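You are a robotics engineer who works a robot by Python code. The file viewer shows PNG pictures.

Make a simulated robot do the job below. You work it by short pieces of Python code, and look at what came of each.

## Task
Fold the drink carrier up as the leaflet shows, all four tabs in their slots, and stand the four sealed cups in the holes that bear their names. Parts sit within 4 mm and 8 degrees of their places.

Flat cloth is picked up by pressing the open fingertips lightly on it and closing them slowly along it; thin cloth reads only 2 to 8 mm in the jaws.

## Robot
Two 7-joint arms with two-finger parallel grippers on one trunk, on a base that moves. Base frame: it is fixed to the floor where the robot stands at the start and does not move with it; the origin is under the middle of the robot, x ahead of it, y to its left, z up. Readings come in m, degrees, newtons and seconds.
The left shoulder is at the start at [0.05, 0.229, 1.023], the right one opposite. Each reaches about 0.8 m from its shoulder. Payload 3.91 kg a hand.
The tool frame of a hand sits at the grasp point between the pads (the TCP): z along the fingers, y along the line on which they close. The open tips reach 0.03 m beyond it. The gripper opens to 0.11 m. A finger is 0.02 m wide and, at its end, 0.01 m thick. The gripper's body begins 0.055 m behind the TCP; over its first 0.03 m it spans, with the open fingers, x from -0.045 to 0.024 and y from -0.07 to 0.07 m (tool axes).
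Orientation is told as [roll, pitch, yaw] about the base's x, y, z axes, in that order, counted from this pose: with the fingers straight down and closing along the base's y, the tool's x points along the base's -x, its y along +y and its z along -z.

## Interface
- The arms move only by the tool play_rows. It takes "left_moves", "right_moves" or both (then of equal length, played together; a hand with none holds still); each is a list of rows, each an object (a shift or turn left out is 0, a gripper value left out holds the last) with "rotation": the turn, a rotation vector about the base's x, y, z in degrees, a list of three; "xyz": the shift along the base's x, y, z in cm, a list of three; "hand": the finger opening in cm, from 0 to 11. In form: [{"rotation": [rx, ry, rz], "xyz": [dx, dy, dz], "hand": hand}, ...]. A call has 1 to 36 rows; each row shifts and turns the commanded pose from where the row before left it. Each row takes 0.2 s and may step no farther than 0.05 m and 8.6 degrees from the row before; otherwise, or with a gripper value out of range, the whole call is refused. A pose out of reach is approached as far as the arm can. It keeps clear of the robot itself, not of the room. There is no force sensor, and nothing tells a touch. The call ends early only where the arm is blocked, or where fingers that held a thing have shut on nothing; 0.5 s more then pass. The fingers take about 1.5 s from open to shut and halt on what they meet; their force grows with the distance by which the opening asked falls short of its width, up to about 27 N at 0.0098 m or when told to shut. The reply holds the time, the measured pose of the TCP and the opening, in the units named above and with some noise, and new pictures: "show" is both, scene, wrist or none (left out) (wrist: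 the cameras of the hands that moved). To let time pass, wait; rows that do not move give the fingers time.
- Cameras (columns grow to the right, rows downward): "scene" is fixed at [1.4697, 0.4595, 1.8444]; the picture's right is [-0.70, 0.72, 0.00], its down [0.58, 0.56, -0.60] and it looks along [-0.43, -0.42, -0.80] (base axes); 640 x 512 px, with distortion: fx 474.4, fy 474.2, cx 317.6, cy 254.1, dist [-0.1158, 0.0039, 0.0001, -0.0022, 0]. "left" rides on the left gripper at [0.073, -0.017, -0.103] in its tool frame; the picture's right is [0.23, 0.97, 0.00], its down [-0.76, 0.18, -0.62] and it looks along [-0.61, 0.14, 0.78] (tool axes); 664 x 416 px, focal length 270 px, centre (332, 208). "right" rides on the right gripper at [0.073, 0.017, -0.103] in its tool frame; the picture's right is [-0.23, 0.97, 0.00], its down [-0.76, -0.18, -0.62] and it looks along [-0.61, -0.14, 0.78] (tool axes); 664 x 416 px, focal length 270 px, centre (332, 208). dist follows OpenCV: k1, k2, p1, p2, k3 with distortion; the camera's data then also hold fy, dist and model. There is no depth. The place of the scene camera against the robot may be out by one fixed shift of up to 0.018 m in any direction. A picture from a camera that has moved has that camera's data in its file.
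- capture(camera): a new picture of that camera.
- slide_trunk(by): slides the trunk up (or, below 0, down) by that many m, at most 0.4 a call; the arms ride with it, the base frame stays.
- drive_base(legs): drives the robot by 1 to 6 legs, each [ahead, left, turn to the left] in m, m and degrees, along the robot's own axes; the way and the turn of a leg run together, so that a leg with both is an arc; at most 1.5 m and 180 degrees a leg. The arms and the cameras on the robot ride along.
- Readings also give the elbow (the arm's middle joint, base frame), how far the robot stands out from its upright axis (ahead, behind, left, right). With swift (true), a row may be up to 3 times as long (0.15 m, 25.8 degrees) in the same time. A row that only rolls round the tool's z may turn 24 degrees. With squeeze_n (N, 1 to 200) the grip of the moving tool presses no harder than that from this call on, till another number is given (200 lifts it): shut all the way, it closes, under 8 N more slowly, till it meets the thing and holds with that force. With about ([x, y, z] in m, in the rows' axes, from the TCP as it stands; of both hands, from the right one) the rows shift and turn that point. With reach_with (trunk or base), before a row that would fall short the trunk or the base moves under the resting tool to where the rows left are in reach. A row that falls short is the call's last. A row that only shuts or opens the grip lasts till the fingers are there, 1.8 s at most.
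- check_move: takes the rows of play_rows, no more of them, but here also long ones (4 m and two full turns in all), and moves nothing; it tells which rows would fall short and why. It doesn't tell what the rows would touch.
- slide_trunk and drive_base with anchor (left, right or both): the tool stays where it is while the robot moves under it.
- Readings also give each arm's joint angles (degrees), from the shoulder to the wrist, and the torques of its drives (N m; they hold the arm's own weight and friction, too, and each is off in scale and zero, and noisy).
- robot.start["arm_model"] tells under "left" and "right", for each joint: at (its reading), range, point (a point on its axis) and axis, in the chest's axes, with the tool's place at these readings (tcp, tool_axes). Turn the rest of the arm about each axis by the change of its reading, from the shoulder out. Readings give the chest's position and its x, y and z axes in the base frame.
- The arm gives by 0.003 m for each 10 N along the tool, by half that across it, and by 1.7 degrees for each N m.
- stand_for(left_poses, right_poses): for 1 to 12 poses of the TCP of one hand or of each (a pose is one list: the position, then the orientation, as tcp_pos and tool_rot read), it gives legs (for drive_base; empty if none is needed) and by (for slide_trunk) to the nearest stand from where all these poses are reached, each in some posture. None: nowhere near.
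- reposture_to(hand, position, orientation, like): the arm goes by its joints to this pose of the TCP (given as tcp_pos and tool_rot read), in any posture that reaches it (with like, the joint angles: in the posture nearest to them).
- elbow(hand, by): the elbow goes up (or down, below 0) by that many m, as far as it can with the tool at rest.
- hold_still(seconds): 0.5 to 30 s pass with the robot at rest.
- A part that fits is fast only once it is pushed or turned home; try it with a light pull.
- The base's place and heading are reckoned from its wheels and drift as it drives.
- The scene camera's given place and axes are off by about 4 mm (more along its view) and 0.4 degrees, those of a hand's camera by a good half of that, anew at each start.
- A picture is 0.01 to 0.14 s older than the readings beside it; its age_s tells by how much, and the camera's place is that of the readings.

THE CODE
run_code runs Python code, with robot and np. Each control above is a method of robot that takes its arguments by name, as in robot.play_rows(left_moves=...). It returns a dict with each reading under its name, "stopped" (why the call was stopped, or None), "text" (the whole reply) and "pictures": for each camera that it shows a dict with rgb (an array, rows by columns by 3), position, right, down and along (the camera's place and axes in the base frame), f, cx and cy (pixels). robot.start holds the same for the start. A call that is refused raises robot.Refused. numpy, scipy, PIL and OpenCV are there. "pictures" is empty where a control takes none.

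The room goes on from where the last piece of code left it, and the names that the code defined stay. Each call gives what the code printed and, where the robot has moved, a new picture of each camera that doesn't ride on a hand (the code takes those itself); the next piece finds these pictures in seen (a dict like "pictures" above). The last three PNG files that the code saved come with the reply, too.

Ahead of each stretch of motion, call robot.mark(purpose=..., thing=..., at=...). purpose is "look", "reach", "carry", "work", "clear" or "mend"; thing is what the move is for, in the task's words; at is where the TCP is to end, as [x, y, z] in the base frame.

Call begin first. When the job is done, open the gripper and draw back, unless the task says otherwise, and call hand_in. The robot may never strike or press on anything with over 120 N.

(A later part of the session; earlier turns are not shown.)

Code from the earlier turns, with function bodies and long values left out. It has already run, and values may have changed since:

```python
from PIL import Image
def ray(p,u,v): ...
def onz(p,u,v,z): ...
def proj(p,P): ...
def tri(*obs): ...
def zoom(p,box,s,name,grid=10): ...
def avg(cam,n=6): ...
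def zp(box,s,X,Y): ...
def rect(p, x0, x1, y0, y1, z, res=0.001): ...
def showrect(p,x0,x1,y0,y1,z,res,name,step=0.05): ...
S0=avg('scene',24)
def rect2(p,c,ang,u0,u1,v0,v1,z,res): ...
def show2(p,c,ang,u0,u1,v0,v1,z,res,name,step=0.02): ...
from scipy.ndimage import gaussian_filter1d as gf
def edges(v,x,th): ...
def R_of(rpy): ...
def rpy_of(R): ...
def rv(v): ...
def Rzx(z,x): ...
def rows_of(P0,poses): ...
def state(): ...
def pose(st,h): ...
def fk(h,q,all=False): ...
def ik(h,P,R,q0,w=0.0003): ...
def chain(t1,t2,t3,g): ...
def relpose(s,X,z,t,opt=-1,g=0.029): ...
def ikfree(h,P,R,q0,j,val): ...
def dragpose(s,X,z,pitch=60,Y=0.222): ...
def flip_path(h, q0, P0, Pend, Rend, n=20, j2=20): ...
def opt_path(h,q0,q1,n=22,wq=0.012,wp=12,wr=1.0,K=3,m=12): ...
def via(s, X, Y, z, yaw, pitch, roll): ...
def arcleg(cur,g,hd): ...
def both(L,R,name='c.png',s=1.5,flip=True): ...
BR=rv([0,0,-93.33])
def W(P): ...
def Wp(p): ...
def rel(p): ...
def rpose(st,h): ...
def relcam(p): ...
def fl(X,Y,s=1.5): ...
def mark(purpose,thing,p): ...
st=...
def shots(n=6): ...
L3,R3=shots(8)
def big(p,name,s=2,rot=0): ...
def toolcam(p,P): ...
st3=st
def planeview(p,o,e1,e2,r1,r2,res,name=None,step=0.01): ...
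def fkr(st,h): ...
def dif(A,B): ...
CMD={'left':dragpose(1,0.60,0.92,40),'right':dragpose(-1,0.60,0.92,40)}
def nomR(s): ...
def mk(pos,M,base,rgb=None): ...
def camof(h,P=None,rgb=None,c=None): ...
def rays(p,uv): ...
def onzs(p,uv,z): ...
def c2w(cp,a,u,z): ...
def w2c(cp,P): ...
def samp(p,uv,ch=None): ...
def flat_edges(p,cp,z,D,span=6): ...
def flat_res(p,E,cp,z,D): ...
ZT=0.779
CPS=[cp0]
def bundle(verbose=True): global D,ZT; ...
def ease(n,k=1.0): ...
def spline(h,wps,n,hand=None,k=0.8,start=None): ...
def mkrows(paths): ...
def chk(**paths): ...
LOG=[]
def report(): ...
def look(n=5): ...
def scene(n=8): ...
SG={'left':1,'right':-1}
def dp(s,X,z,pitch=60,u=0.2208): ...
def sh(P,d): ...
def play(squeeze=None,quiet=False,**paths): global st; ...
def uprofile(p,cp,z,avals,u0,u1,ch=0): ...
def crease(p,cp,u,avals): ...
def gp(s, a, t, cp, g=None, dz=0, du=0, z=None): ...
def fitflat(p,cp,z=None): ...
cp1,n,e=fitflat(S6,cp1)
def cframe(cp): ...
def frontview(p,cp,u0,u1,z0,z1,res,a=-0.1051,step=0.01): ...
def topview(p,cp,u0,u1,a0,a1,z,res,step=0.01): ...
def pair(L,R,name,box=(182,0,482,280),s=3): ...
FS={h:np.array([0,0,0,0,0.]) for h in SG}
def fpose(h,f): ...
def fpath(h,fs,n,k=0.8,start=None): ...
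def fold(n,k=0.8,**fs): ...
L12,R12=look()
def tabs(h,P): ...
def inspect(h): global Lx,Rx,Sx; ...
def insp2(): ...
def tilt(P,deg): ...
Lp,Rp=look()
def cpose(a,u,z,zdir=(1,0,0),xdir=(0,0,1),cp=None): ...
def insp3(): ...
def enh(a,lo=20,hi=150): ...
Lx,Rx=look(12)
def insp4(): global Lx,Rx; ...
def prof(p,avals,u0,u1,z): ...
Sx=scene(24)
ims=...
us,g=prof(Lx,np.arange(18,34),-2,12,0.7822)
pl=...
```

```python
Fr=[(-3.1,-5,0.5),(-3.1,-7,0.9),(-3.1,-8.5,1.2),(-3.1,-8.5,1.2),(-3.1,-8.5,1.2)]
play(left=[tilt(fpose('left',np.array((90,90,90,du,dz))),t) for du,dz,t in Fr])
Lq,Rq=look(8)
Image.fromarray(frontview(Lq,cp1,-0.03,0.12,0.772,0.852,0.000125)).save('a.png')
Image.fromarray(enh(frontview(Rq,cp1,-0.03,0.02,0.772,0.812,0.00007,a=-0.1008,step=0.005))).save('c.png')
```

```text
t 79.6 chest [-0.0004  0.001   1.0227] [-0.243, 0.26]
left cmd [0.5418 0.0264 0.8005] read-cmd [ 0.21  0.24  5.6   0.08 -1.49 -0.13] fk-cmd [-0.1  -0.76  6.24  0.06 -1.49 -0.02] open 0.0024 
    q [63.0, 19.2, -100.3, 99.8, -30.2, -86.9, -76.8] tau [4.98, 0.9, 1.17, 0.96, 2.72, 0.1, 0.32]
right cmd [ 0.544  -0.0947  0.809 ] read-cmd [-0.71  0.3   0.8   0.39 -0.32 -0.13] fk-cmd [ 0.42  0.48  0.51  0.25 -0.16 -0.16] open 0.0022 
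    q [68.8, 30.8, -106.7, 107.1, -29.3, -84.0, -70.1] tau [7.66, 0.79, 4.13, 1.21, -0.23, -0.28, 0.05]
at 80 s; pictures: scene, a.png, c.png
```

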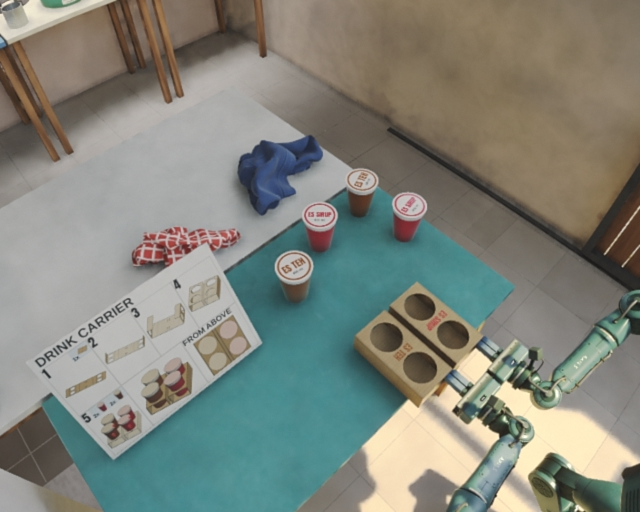

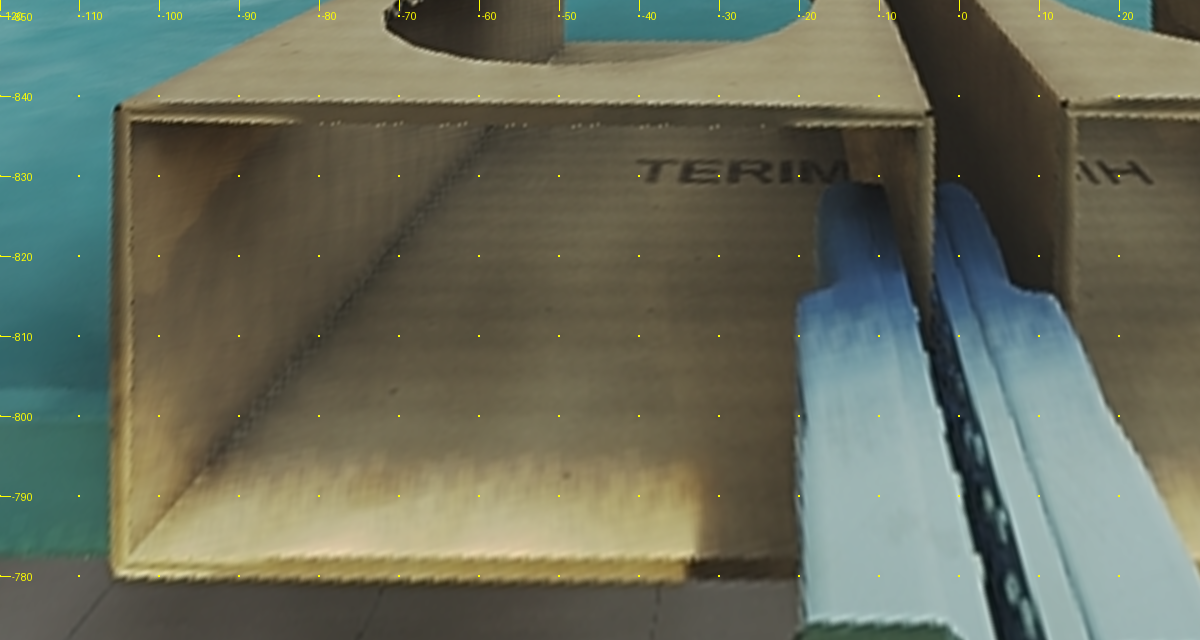

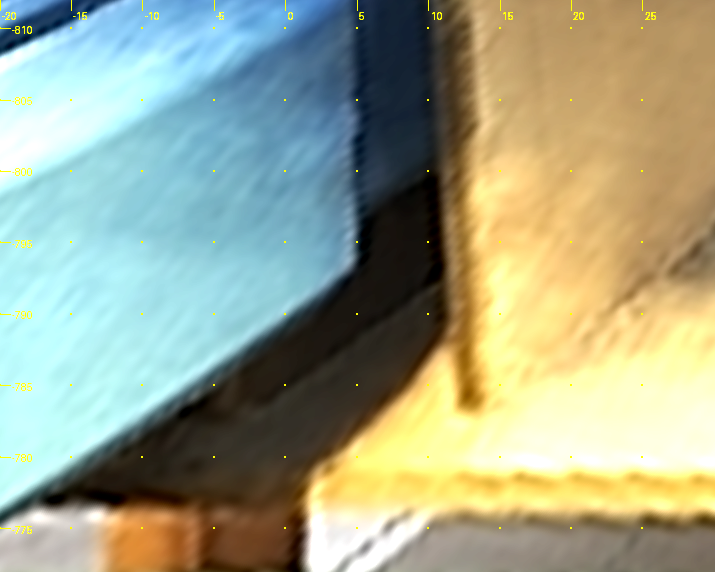

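```python
Fr=[(-3.2,-4,0.4),(-3.3,-0.5,0),(-3.3,1.5,0)]
play(left=[tilt(fpose('left',np.array((90,90,90,du,dz))),t) for du,dz,t in Fr]); FS['left']=np.array((90,90,90,-3.3,1.5))
insp4()
```

```text
t 80.5 chest [0.0006 0.0008 1.0225] [-0.243, 0.26]
left cmd [0.5418 0.0262 0.8105] read-cmd [ 1.09  0.69  0.5  -0.04 -0.09 -0.03] fk-cmd [-0.48  0.49 -0.23 -0.04 -0.07 -0.1 ] open 0.0023 
    q [63.3, 19.6, -100.0, 100.6, -29.7, -86.9, -77.2] tau [9.87, 1.03, 4.17, 3.19, -1.17, -0.7, -0.2]
right cmd [ 0.544  -0.0947  0.809 ] read-cmd [-0.61  0.2   0.9   0.4  -0.03 -0.13] fk-cmd [-0.09  0.68  1.69  0.46 -0.05 -0.09] open 0.0022 
    q [68.9, 30.9, -106.6, 107.4, -29.1, -84.0, -70.1] tau [7.21, 0.82, 4.04, 0.87, -0.22, -0.16, -0.05]
[array([-60.4,   5.8, 781.4]), array([ 59.6,   5.6, 781.6])] tcp (np.float64(-108.97978859047791), np.float64(5.888589762811369)) 0.810274559800226
at 81 s; pictures: scene, a.png, c.png
```

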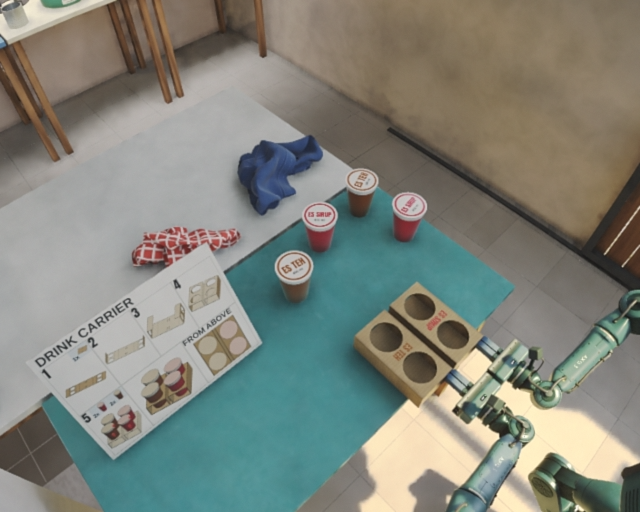

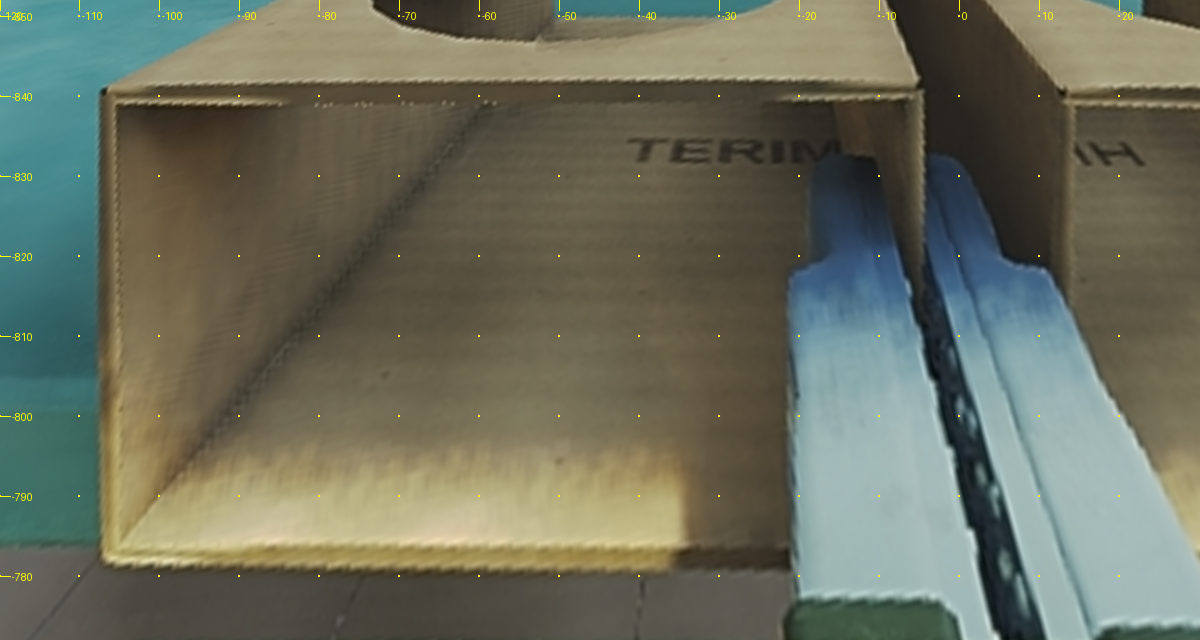

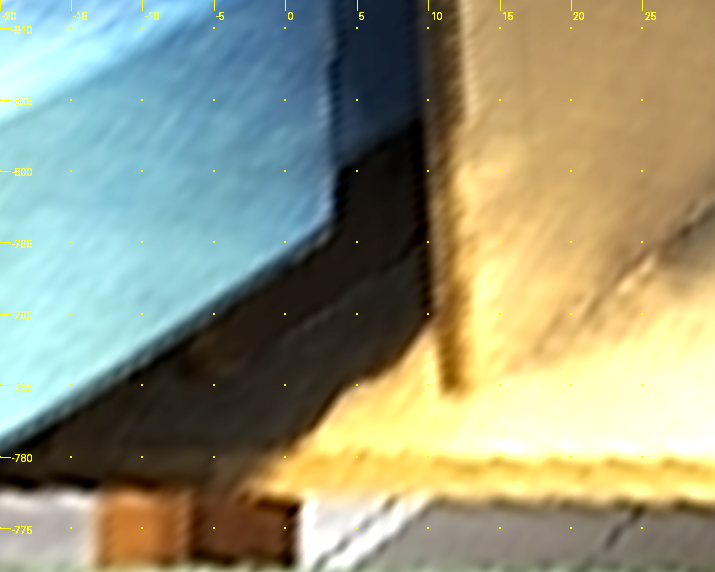

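```python
fold(2,left=[(90,90,90,-3.3,2.9)])
insp4()
```

```text
t 81.2 chest [0.0004 0.001  1.0226] [-0.243, 0.26]
left cmd [0.5418 0.0262 0.8119] read-cmd [-0.04  1.22  1.3  -0.1  -0.17 -0.13] fk-cmd [-0.51  0.02  0.67 -0.13 -0.13 -0.3 ] open 0.0023 
    q [63.5, 19.7, -99.9, 100.9, -29.6, -86.8, -77.3] tau [9.74, 0.95, 3.85, 2.77, -0.98, -0.67, -0.22]
right cmd [ 0.544  -0.0947  0.809 ] read-cmd [-0.61  0.3   0.8   0.49 -0.08 -0.13] fk-cmd [-0.46  0.79  1.14  0.45 -0.04 -0.06] open 0.0022 
    q [68.8, 30.9, -106.6, 107.4, -29.2, -84.0, -70.1] tau [7.64, 0.4, 3.65, 0.67, -0.17, -0.21, -0.03]
[array([-60.4,   5.1, 783.8]), array([ 59.6,   4.5, 784.1])] tcp (np.float64(-109.00798735112208), np.float64(5.418875620127494)) 0.8125704779267882
at 81 s; pictures: scene, a.png, c.png
```

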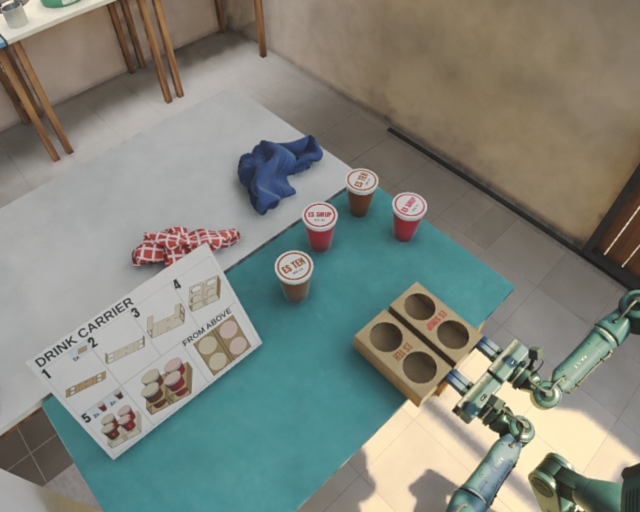

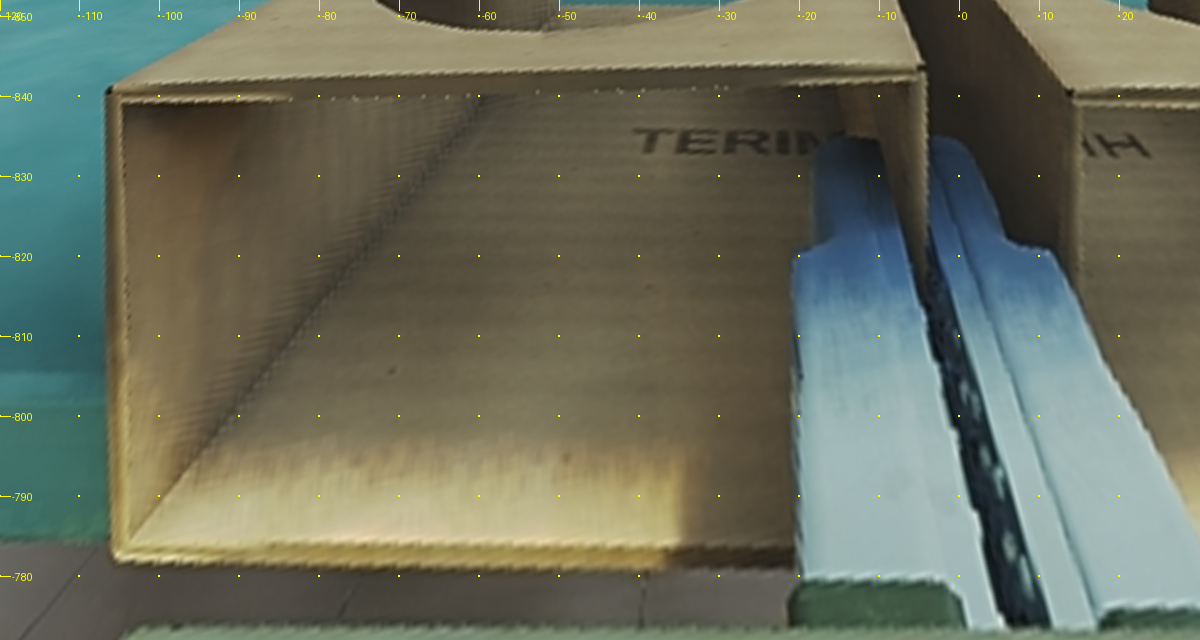

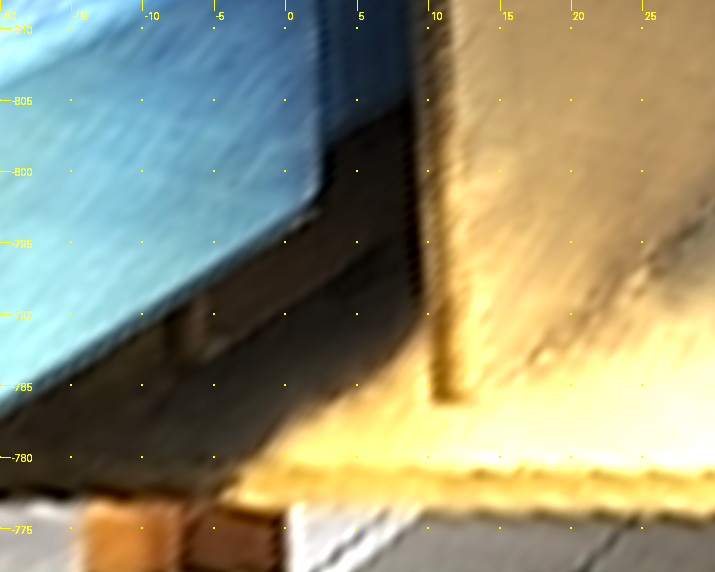

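```python
Fr=[(-3.0,2.4,0),(-2.9,1.0,0),(-2.9,-0.5,0),(-2.9,-2.0,0),(-3.0,-4.0,0.3)]
play(left=[tilt(fpose('left',np.array((90,90,90,du,dz))),t) for du,dz,t in Fr]); FS['left']=np.array((90,90,90,-3.0,-4))
Rx81=Rx
insp4()
```

```text
t 82.5 chest [0.0001 0.0011 1.0227] [-0.243, 0.26]
left cmd [0.5418 0.0265 0.805 ] read-cmd [-0.4   0.3   5.5  -0.13 -0.89 -0.23] fk-cmd [-0.33  0.47  5.45 -0.2  -0.88 -0.09] open 0.0023 
    q [63.1, 19.6, -100.0, 100.4, -30.4, -86.9, -76.9] tau [5.42, -0.23, 1.56, 1.38, 1.41, 0.19, 0.02]
right cmd [ 0.544  -0.0947  0.809 ] read-cmd [-0.72  0.4   0.6   0.31 -0.63 -0.33] fk-cmd [-0.23  0.59  0.37  0.33 -0.42 -0.08] open 0.0022 
    q [68.7, 30.8, -106.8, 107.1, -29.7, -84.1, -69.9] tau [7.42, 0.45, 3.89, 1.08, -0.27, -0.37, -0.05]
[array([-60.,   6., 782.]), array([ 60. ,   5.8, 783.3])] tcp (np.float64(-108.83026930869346), np.float64(6.172995762603135)) 0.8104534968994643
at 83 s; pictures: scene, a.png, c.png
```

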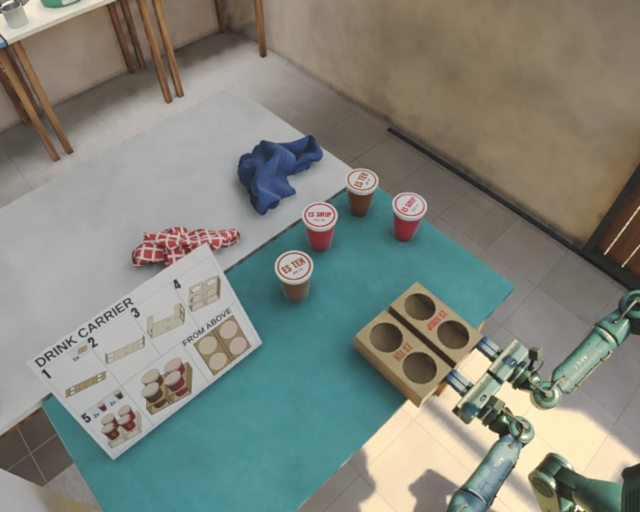

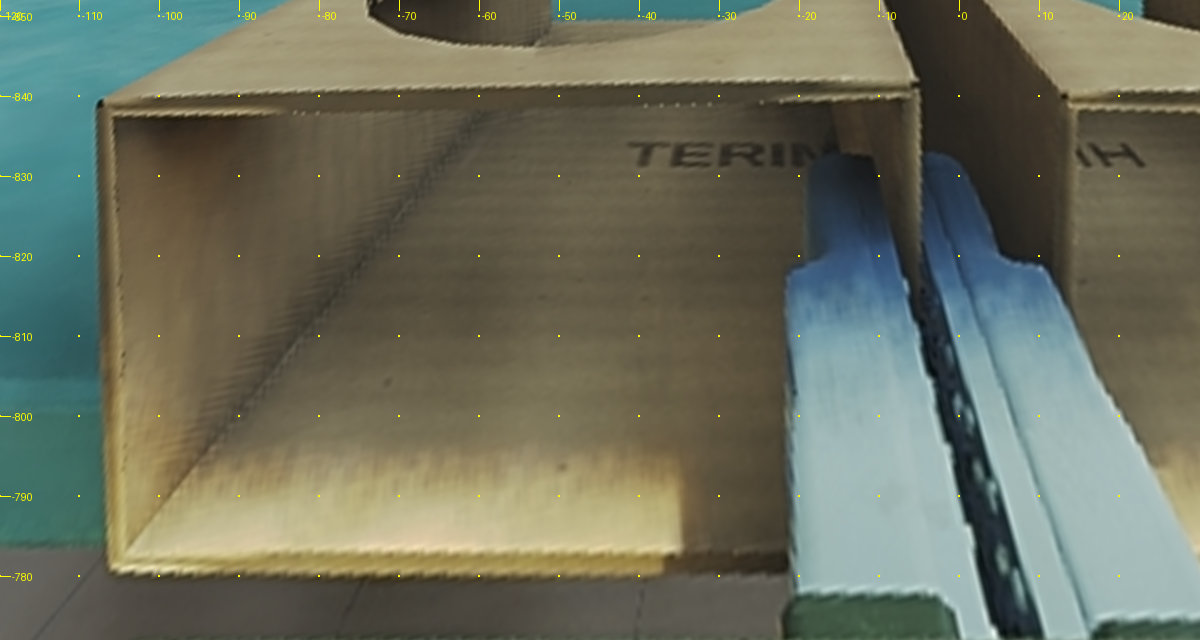

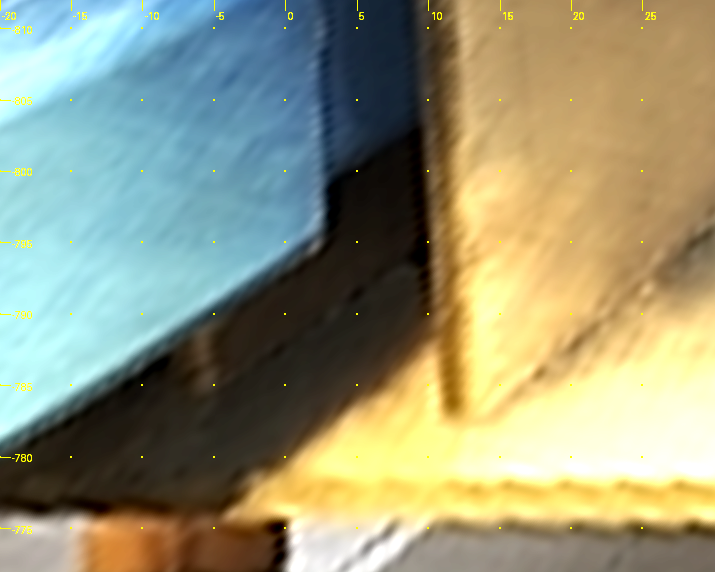

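```python
robot.mark(purpose='mend',thing='tabs of the ES TEH side',at=[float(x) for x in Wp(CMD['left'][0])])
Fr=[(-3.0,0.0,0),(-3.3,2.6,0),(-3.7,2.6,0)]
play(left=[tilt(fpose('left',np.array((90,90,90,du,dz))),t) for du,dz,t in Fr]); FS['left']=np.array((90,90,90,-3.7,2.6))
Lfail=Lx
insp4()
def textgap(p,z):
    us,g=prof(p,np.arange(-1,5),50,60,z); T=us[np.argmin(gf(g,2))]
    us,g=prof(p,np.arange(16,30),0,10,z); e=us[np.argmin(np.gradient(gf(g,2)))]
    return T,e,T-e
print(textgap(Lfail,0.781),textgap(Lq,0.780),textgap(Lx,0.782))
```

```text
t 83.2 chest [0.0005 0.001  1.0225] [-0.243, 0.26]
left cmd [0.5418 0.0258 0.8116] read-cmd [-0.51  1.   -0.4  -0.16 -0.12 -0.23] fk-cmd [-0.25  1.17  0.64 -0.14 -0.14 -0.06] open 0.0023 
    q [63.3, 19.7, -99.7, 100.8, -29.7, -86.9, -77.4] tau [9.66, -0.9, 3.9, 3.53, -1.13, -0.31, -0.27]
right cmd [ 0.544  -0.0947  0.809 ] read-cmd [-0.61  0.3   0.9   0.3  -0.04 -0.23] fk-cmd [-0.09  0.36  1.8   0.26 -0.09 -0.19] open 0.0022 
    q [68.9, 30.9, -106.6, 107.4, -29.1, -84.1, -70.3] tau [7.22, 0.68, 3.81, 1.29, -0.22, -0.1, -0.07]
[array([-60.2,   6.1, 783.5]), array([ 59.8,   5.9, 783.7])] tcp (np.float64(-108.7421941673823), np.float64(6.171143604879396)) 0.8122416369629915
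(np.float64(55.25), np.float64(5.75), np.float64(49.5)) (np.float64(55.0), np.float64(5.5), np.float64(49.5)) (np.float64(55.5), np.float64(1.75), np.float64(53.75))
at 83 s; pictures: scene, a.png, c.png
```

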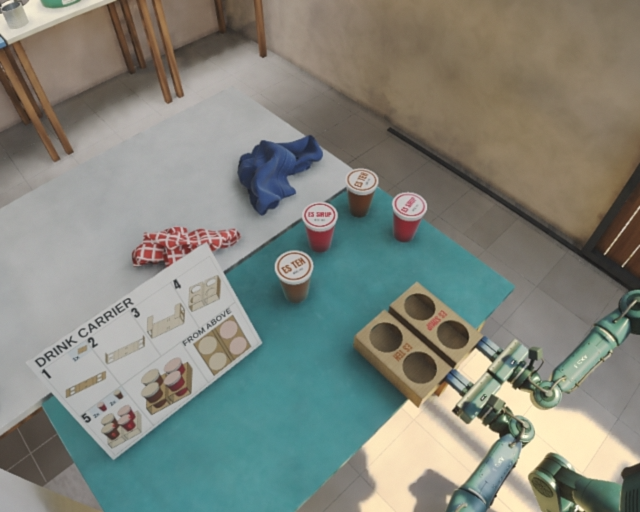

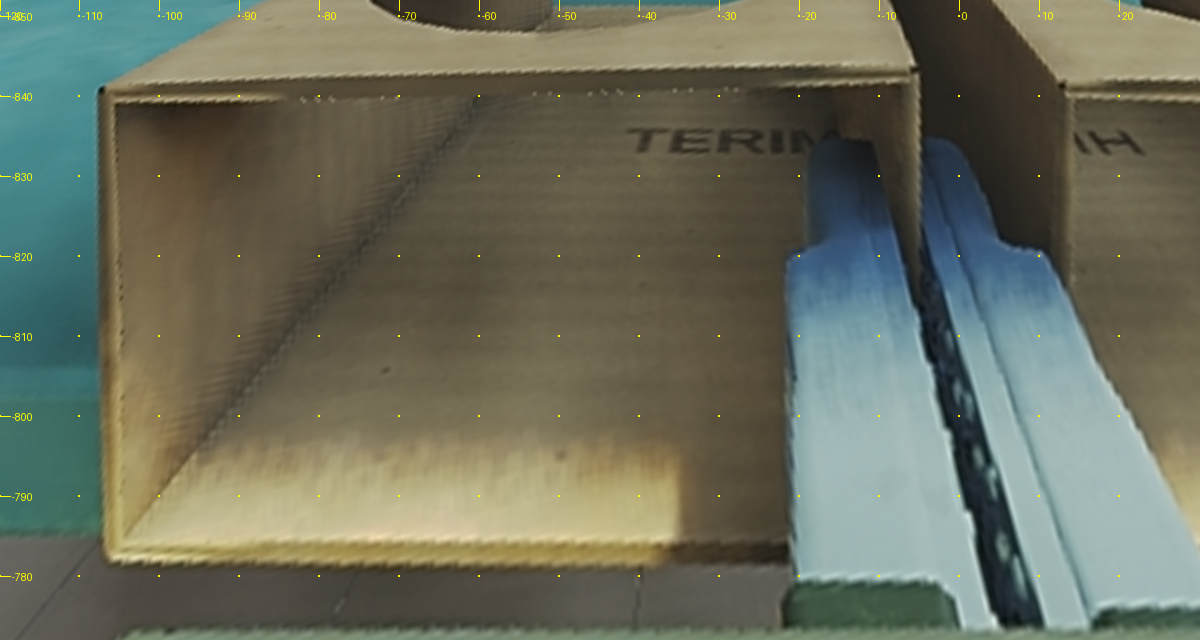

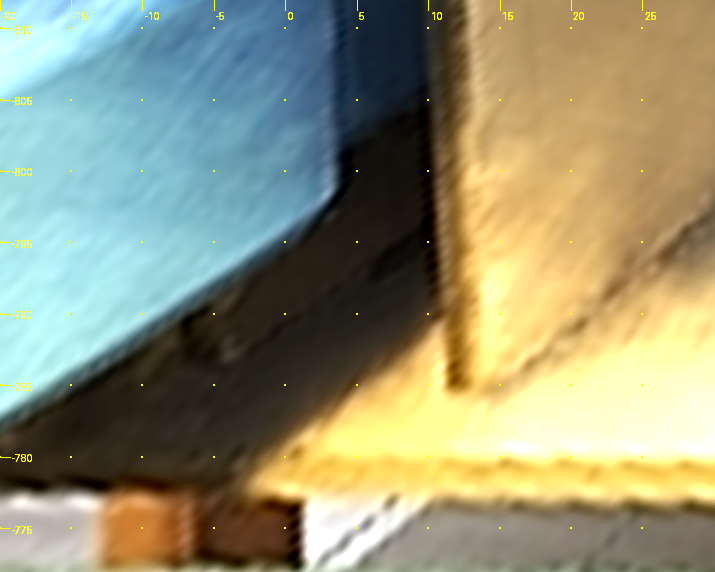

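```python
mark('work','tabs of the ES TEH side',fpose('left',np.array((90,90,90,-3,-3)))[0])
Fr=[(-3.5,1.4,0),(-3.45,0.0,0),(-3.45,-1.6,0),(-3.45,-3.6,0.3)]
play(left=[tilt(fpose('left',np.array((90,90,90,du,dz))),t) for du,dz,t in Fr]); FS['left']=np.array((90,90,90,-3.45,-3.6))
insp4()
```

```text
t 84.3 chest [0.0002 0.0009 1.0227] [-0.243, 0.26]
left cmd [0.5418 0.026  0.8054] read-cmd [-0.66  0.04  1.5   0.34 -0.79 -0.23] fk-cmd [-0.19  0.04  1.87  0.29 -0.57 -0.14] open 0.0023 
    q [62.9, 19.4, -100.1, 100.0, -30.3, -86.7, -77.2] tau [7.32, 0.17, 2.67, 2.07, 0.26, -0.23, 0.15]
right cmd [ 0.544  -0.0947  0.809 ] read-cmd [-0.91  0.29  0.8   0.17 -0.25 -0.23] fk-cmd [-0.49  0.85  1.3   0.24 -0.27 -0.14] open 0.0022 
    q [68.8, 30.8, -106.7, 107.3, -29.4, -84.2, -70.2] tau [7.23, 0.28, 3.89, 1.02, -0.35, -0.28, -0.02]
[array([-60.1,   5.3, 778.6]), array([ 59.9,   5. , 779.2])] tcp (np.float64(-108.68882736833153), np.float64(5.287468011124174)) 0.8072654135385968
at 84 s; pictures: scene, a.png, c.png
```

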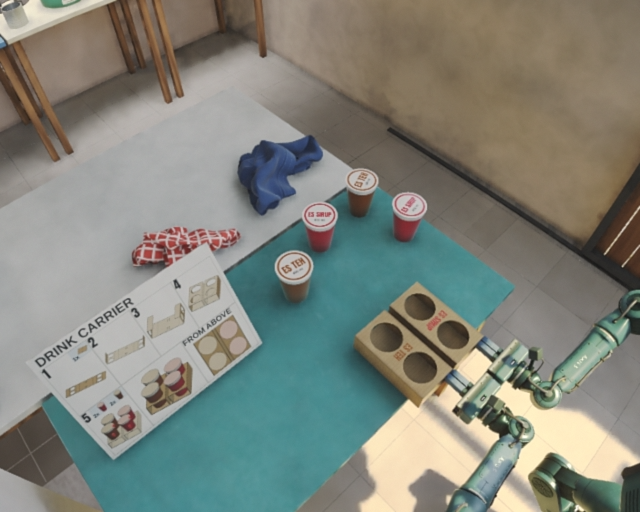

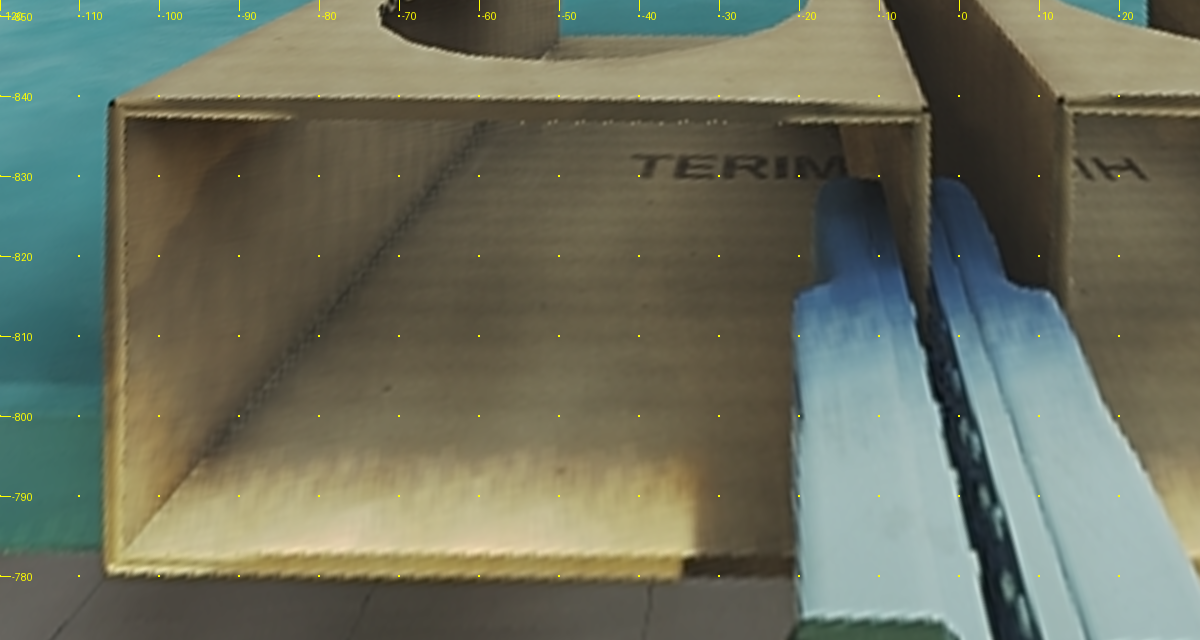

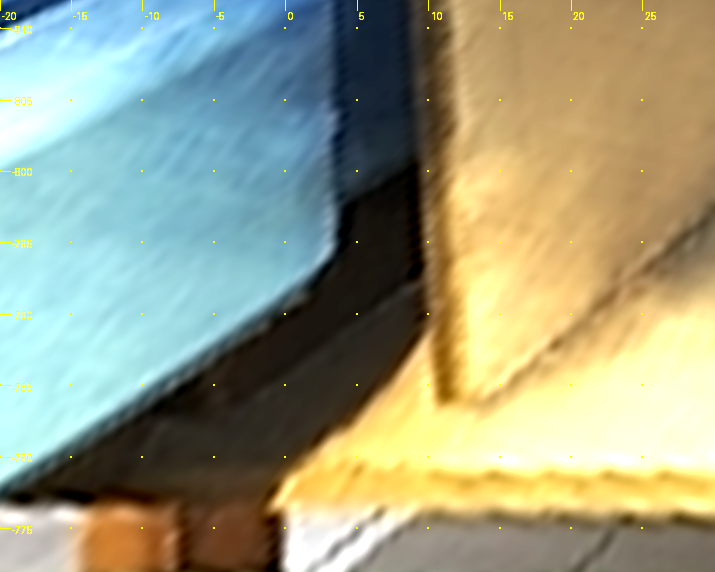

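```python
mark('clear','ES TEH side of the drink carrier',CMD['left'][0])
play(left=[CMD['left']+(0.85,)])
La,Ra=look(10); ta=st['t']
st=robot.hold_still(seconds=4)
Lb,Rb=look(10); Lb2=dict(La,rgb=Lb['rgb']); report()
def zedge(p,u,z0,z1,a=-0.103,cp=None):
    cp=cp1 if cp is None else cp
    zs=np.arange(z0,z1,0.1); o,ea,eu=cframe(cp)
    g=np.mean([samp(p,proj(p,o+a*ea+eu*uu/1000+np.outer(zs/1000,[0,0,1])),1) for uu in u],0)
    d=np.gradient(gf(g,2)); i=np.argmax(d); w=np.clip(d[max(i-6,0):i+7],0,None); return round(float((zs[max(i-6,0):i+7]*w).sum()/w.sum()),2)
for p in (Lx,La,Lb2): print([zedge(p,u,834,844) for u in (np.arange(85,98,.5),np.arange(10,25,.5),np.arange(-35,-20,.5))])
Image.fromarray(np.vstack([frontview(p,cp1,-0.05,0.12,0.772,0.852,0.000135,a=-0.103) for p in (La,Lb2)])).save('a.png')
```

```text
t 84.8 chest [0.0005 0.001  1.0226] [-0.243, 0.26]
left cmd [0.5418 0.026  0.8054] read-cmd [-1.34  1.3  -0.6   0.29  0.11 -0.23] fk-cmd [-0.42  0.02 -0.22  0.17  0.06 -0.28] open 0.0085 
    q [62.8, 19.5, -100.0, 100.1, -29.8, -86.4, -77.2] tau [9.52, -0.84, 3.85, 4.23, -1.3, -0.23, -0.11]
right cmd [ 0.544  -0.0947  0.809 ] read-cmd [-1.01  0.18  0.7   0.18 -0.36 -0.23] fk-cmd [-0.54  0.1   1.21  0.2  -0.41 -0.14] open 0.0022 
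    q [68.8, 30.9, -106.8, 107.3, -29.6, -84.2, -70.1] tau [7.37, 0.61, 3.89, 0.98, -0.11, 0.0, -0.01]
t 88.8 chest [0.0005 0.0009 1.0226] [-0.243, 0.26]
left cmd [0.5418 0.026  0.8054] read-cmd [-0.5   0.65  0.3   0.18  0.06 -0.23] fk-cmd [-0.05  0.1   0.31  0.16  0.06 -0.25] open 0.0085 
    q [62.9, 19.5, -100.0, 100.1, -29.7, -86.4, -77.2] tau [9.16, -1.44, 3.74, 3.91, -1.44, -0.22, -0.03]
right cmd [ 0.544  -0.0947  0.809 ] read-cmd [-1.2   0.07  0.7   0.18 -0.36 -0.03] fk-cmd [-0.99  0.54  1.34  0.25 -0.38 -0.05] open 0.0022 
    q [68.8, 30.9, -106.8, 107.4, -29.6, -84.2, -70.1] tau [7.44, 0.33, 4.1, 0.98, -0.06, 0.01, -0.05]
[838.99, 838.38, 839.35]
[836.7, 838.85, 840.08]
[835.8, 837.94, 839.07]
at 89 s; pictures: scene, a.png
```

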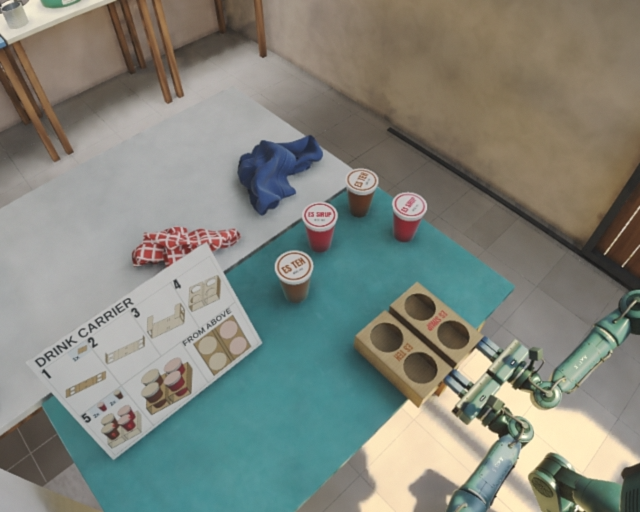

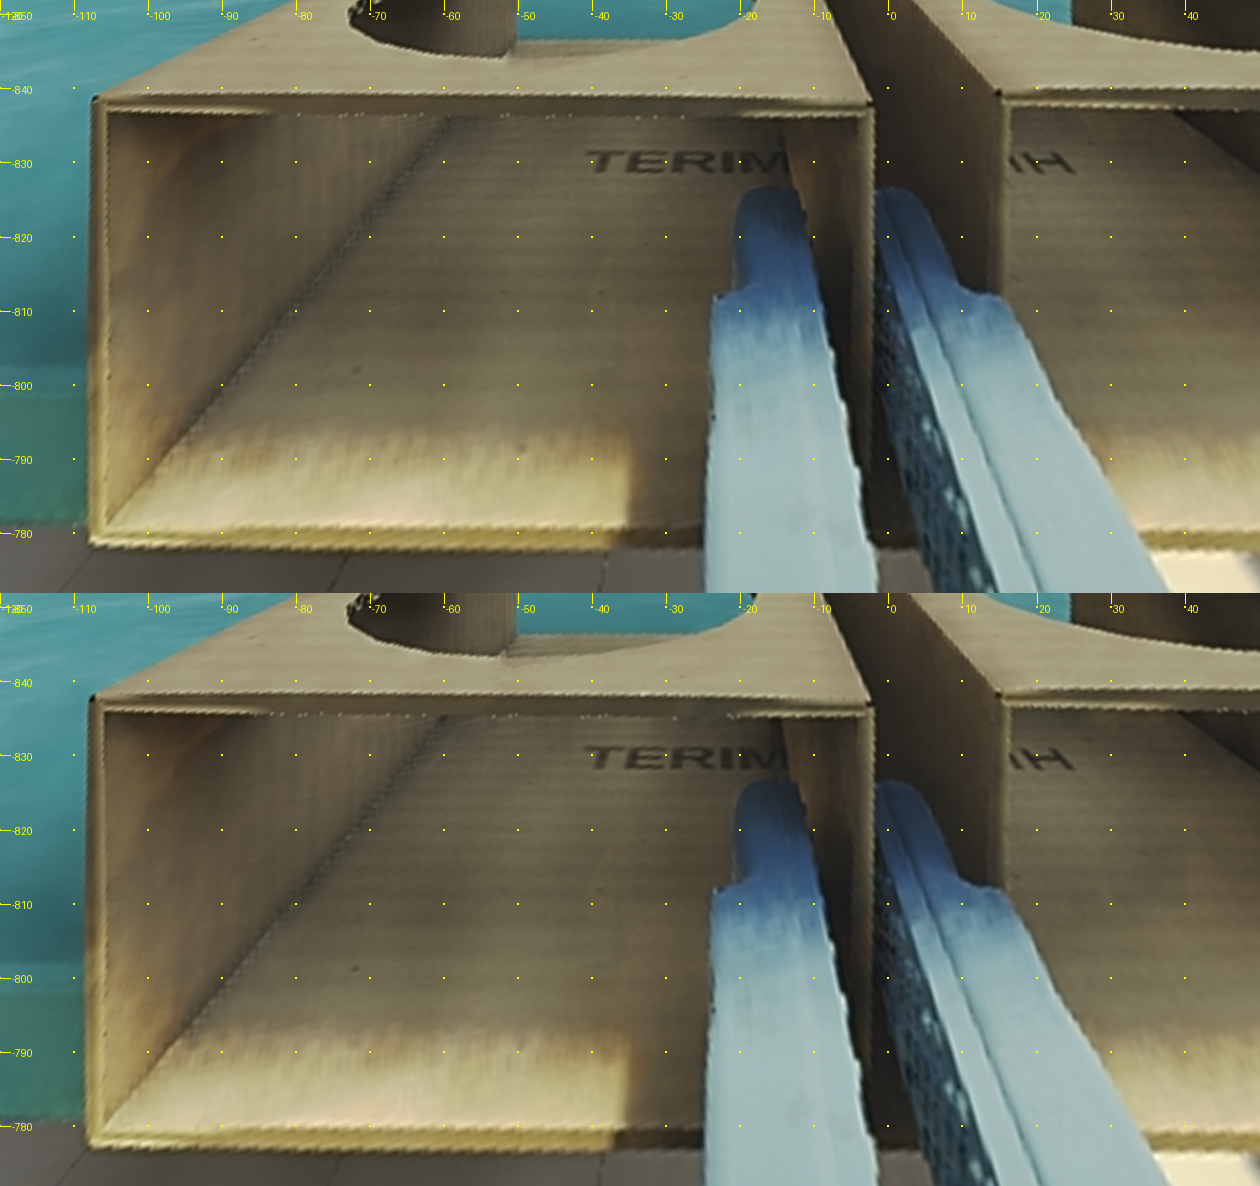

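```python
Pp=sh(CMD['right'],[0.080,0.0002,0])
mark('carry','drink carrier',Pp[0])
pr=spline('right',[Pp],10,k=1.0)
print(chk(right=pr)); ok=play(right=pr)
L14,R14=look(8); S14=scene(12)
cp2=cp1+[0.0818,-0.0040,-0.2]
Image.fromarray(frontview(L14,cp2,-0.135,0.135,0.765,0.865,0.0002)).save('a.png')
Image.fromarray(topview(S14,cp2,-0.15,0.15,-0.14,0.14,ZT+0.0585,0.0004,0.02)).save('b.png')
zoom(S0,(260,155,440,315),7,'c.png')
```

```text
every row is in reach
t 91.1 chest [0.002  0.0002 1.0247] [-0.243, 0.26]
left cmd [0.5418 0.026  0.8054] read-cmd [-0.7   0.63  0.5   0.14 -0.03 -0.33] fk-cmd [-0.18  0.71 -1.71  0.26  0.07 -0.17] open 0.0085 
    q [62.7, 19.5, -100.1, 99.9, -29.9, -86.4, -77.1] tau [9.21, -1.01, 3.64, 3.83, -1.44, -0.21, -0.02]
right cmd [ 0.624  -0.0945  0.809 ] read-cmd [-2.41  0.65  0.8   0.09 -0.03 -0.03] fk-cmd [-1.75  1.01 -0.55  0.15 -0.04  0.03] open 0.0022 
    q [71.1, 26.2, -104.4, 90.6, -26.3, -71.3, -66.8] tau [8.6, 0.26, 4.53, 0.1, 0.04, 0.11, -0.09]
at 91 s; pictures: scene, a.png, b.png, c.png
```

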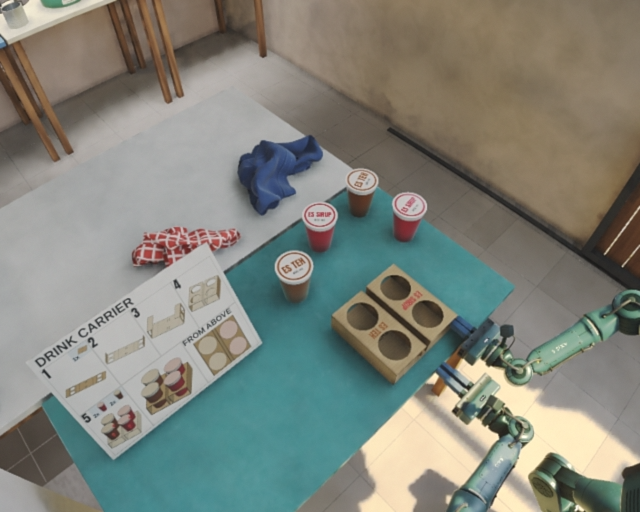

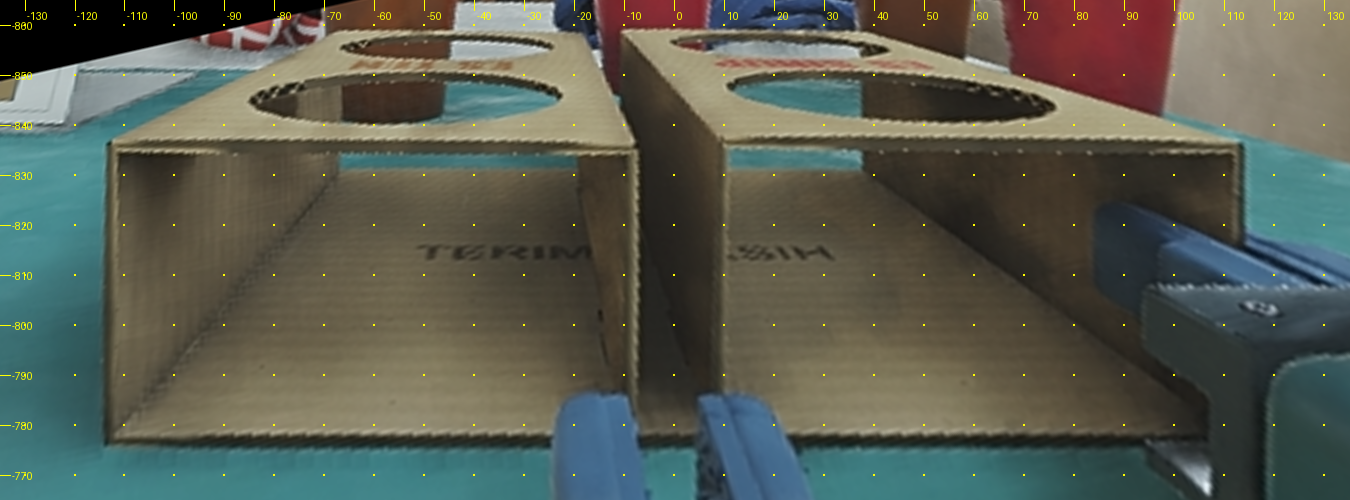

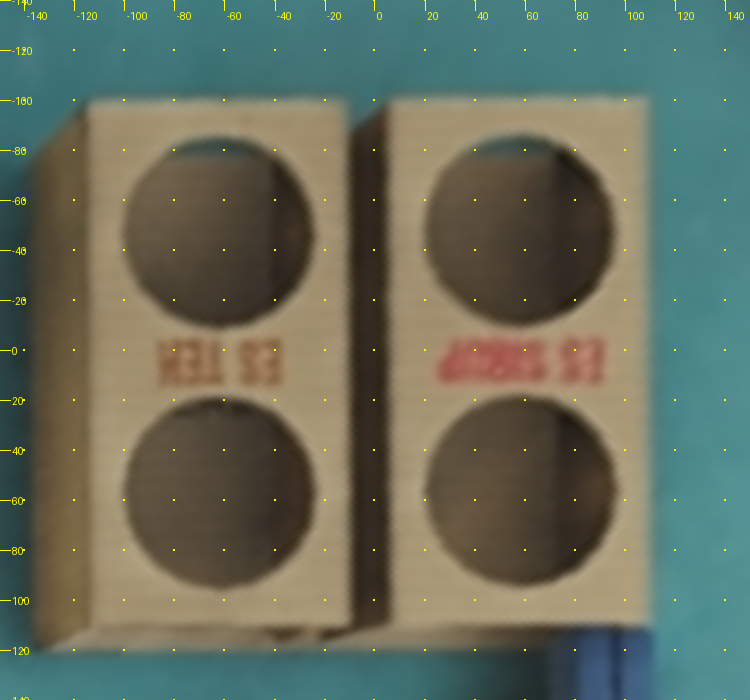

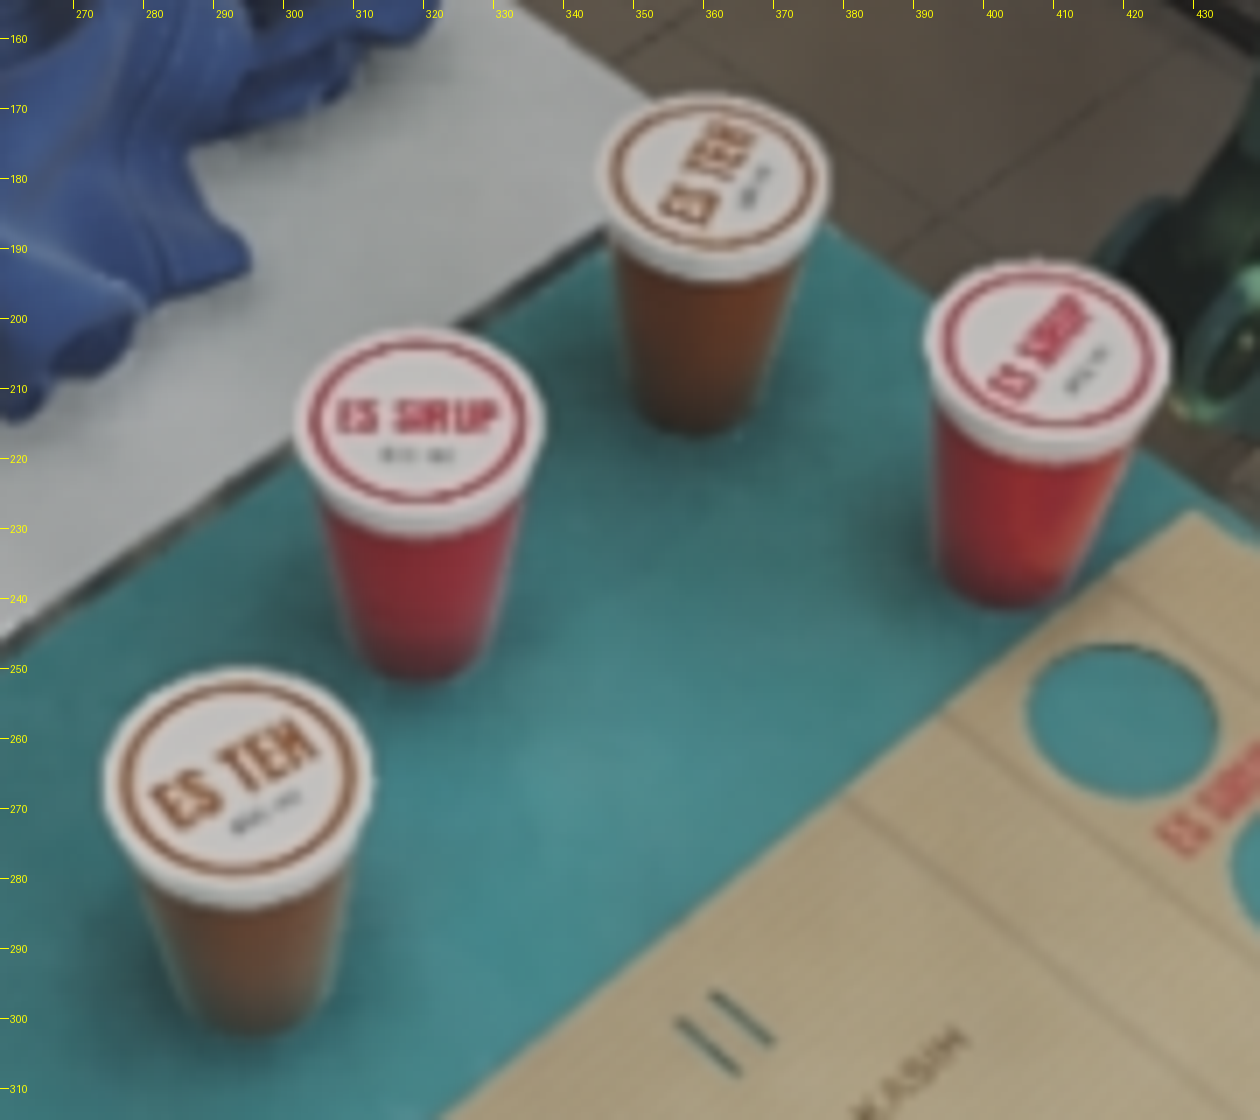

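```python
fkr_old=fkr
def fkr(st,h):
    P,R=fk(h,np.array(st[h+'_joint angles'])); C=BR.T@np.array(st['chest axes']).T; u,_,v=np.linalg.svd(C); C=u@v
    return rel(st['chest position'])+C@P,C@R
for h in SG:
    for f in (fkr_old,fkr):
        d=np.array([dif(rpose(s_,h),f(s_,h)) for s_,_ in LOG]); print(h,d.mean(0).round(2),d.std(0).round(2))
Sc=camof('scene',None,S0['rgb'])
ring={'T1':(238,779),'S1':(418,421),'T2':(713,177),'S2':(1049,350)}
bot={'T1':(252,1037),'S1':(415,684),'T2':(696,437),'S2':(1003,610)}
Rc3=camof('right',fkr(st3,'right'),R3['rgb'])
print(tri((Sc,*zp((260,155),7,*ring['S2'])),(Rc3,*zp((0,0),2,993,64))))
for k in ring:
    b=onz(Sc,*zp((260,155),7,*bot[k]),0.777); d=b-Sc['position']; d[2]=0; d/=np.linalg.norm(d)
    print(k,(b+0.029*d).round(4),[onz(Sc,*zp((260,155),7,*ring[k]),z).round(4) for z in (0.895,0.905)])
c=onz(Sc,*zp((260,155),7,*ring['S2']),0.90); d=c-Rc3['position']; d[2]=0; d/=np.linalg.norm(d); e=np.array([d[1],-d[0],0])
a=planeview(Rc3,[c[0],c[1],0],e,[0,0,-1],(-0.07,0.07),(-0.93,-0.76),0.0002)[0]
c=onz(Sc,*zp((260,155),7,*ring['T1']),0.90); d=c-R12['position']; d[2]=0; d/=np.linalg.norm(d); e=np.array([d[1],-d[0],0])
b=planeview(R12,[c[0],c[1],0],e,[0,0,-1],(-0.07,0.07),(-0.93,-0.76),0.0002)[0]
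Image.fromarray(np.hstack([a,b])).save('a.png')
planeview(Sc,[0,0,0.9],[0,-1,0],[-1,0,0],(-0.3,0.32),(-1.15,-0.82),0.0005,'b.png',0.02)
print('leaflet',onz(Sc,262,343,0.777),onz(Sc,113.5,459.5,0.777),tri((Sc,206,242.5),(camof('left',fkr(st3,'left')),7.5,47)))
```

```text
left [-0.02  0.08  0.53 -0.02 -0.03 -0.03] [0.6  0.63 1.1  0.07 0.07 0.09]
left [ 0.49 -0.02  0.07 -0.02  0.01 -0.01] [0.74 0.61 0.73 0.07 0.07 0.09]
right [-0.29 -0.16  0.35  0.   -0.02 -0.06] [0.63 0.57 0.74 0.06 0.07 0.1 ]
right [ 0.28 -0.26 -0.1   0.    0.01 -0.04] [0.73 0.76 0.77 0.06 0.06 0.1 ]
(array([ 0.9074, -0.2237,  0.9028]), [0.0031236200642102327, 0.003123620064210161])
T1 [0.9671 0.1336 0.777 ] [array([0.9697, 0.1299, 0.895 ]), array([0.964 , 0.1342, 0.905 ])]
S1 [ 1.0452 -0.0238  0.777 ] [array([ 1.0495, -0.0285,  0.895 ]), array([ 1.043 , -0.0225,  0.905 ])]
T2 [ 1.0588 -0.2031  0.777 ] [array([ 1.0661, -0.2054,  0.895 ]), array([ 1.0594, -0.1974,  0.905 ])]
S2 [ 0.9049 -0.2318  0.777 ] [array([ 0.9124, -0.2341,  0.895 ]), array([ 0.9074, -0.2259,  0.905 ])]
leaflet [0.9123 0.2877 0.777 ] [0.9085 0.7073 0.777 ] (array([1.0604, 0.2907, 1.0413]), [0.0013711272491414197, 0.0013711272491414529])
at 91 s; pictures: a.png, b.png
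```

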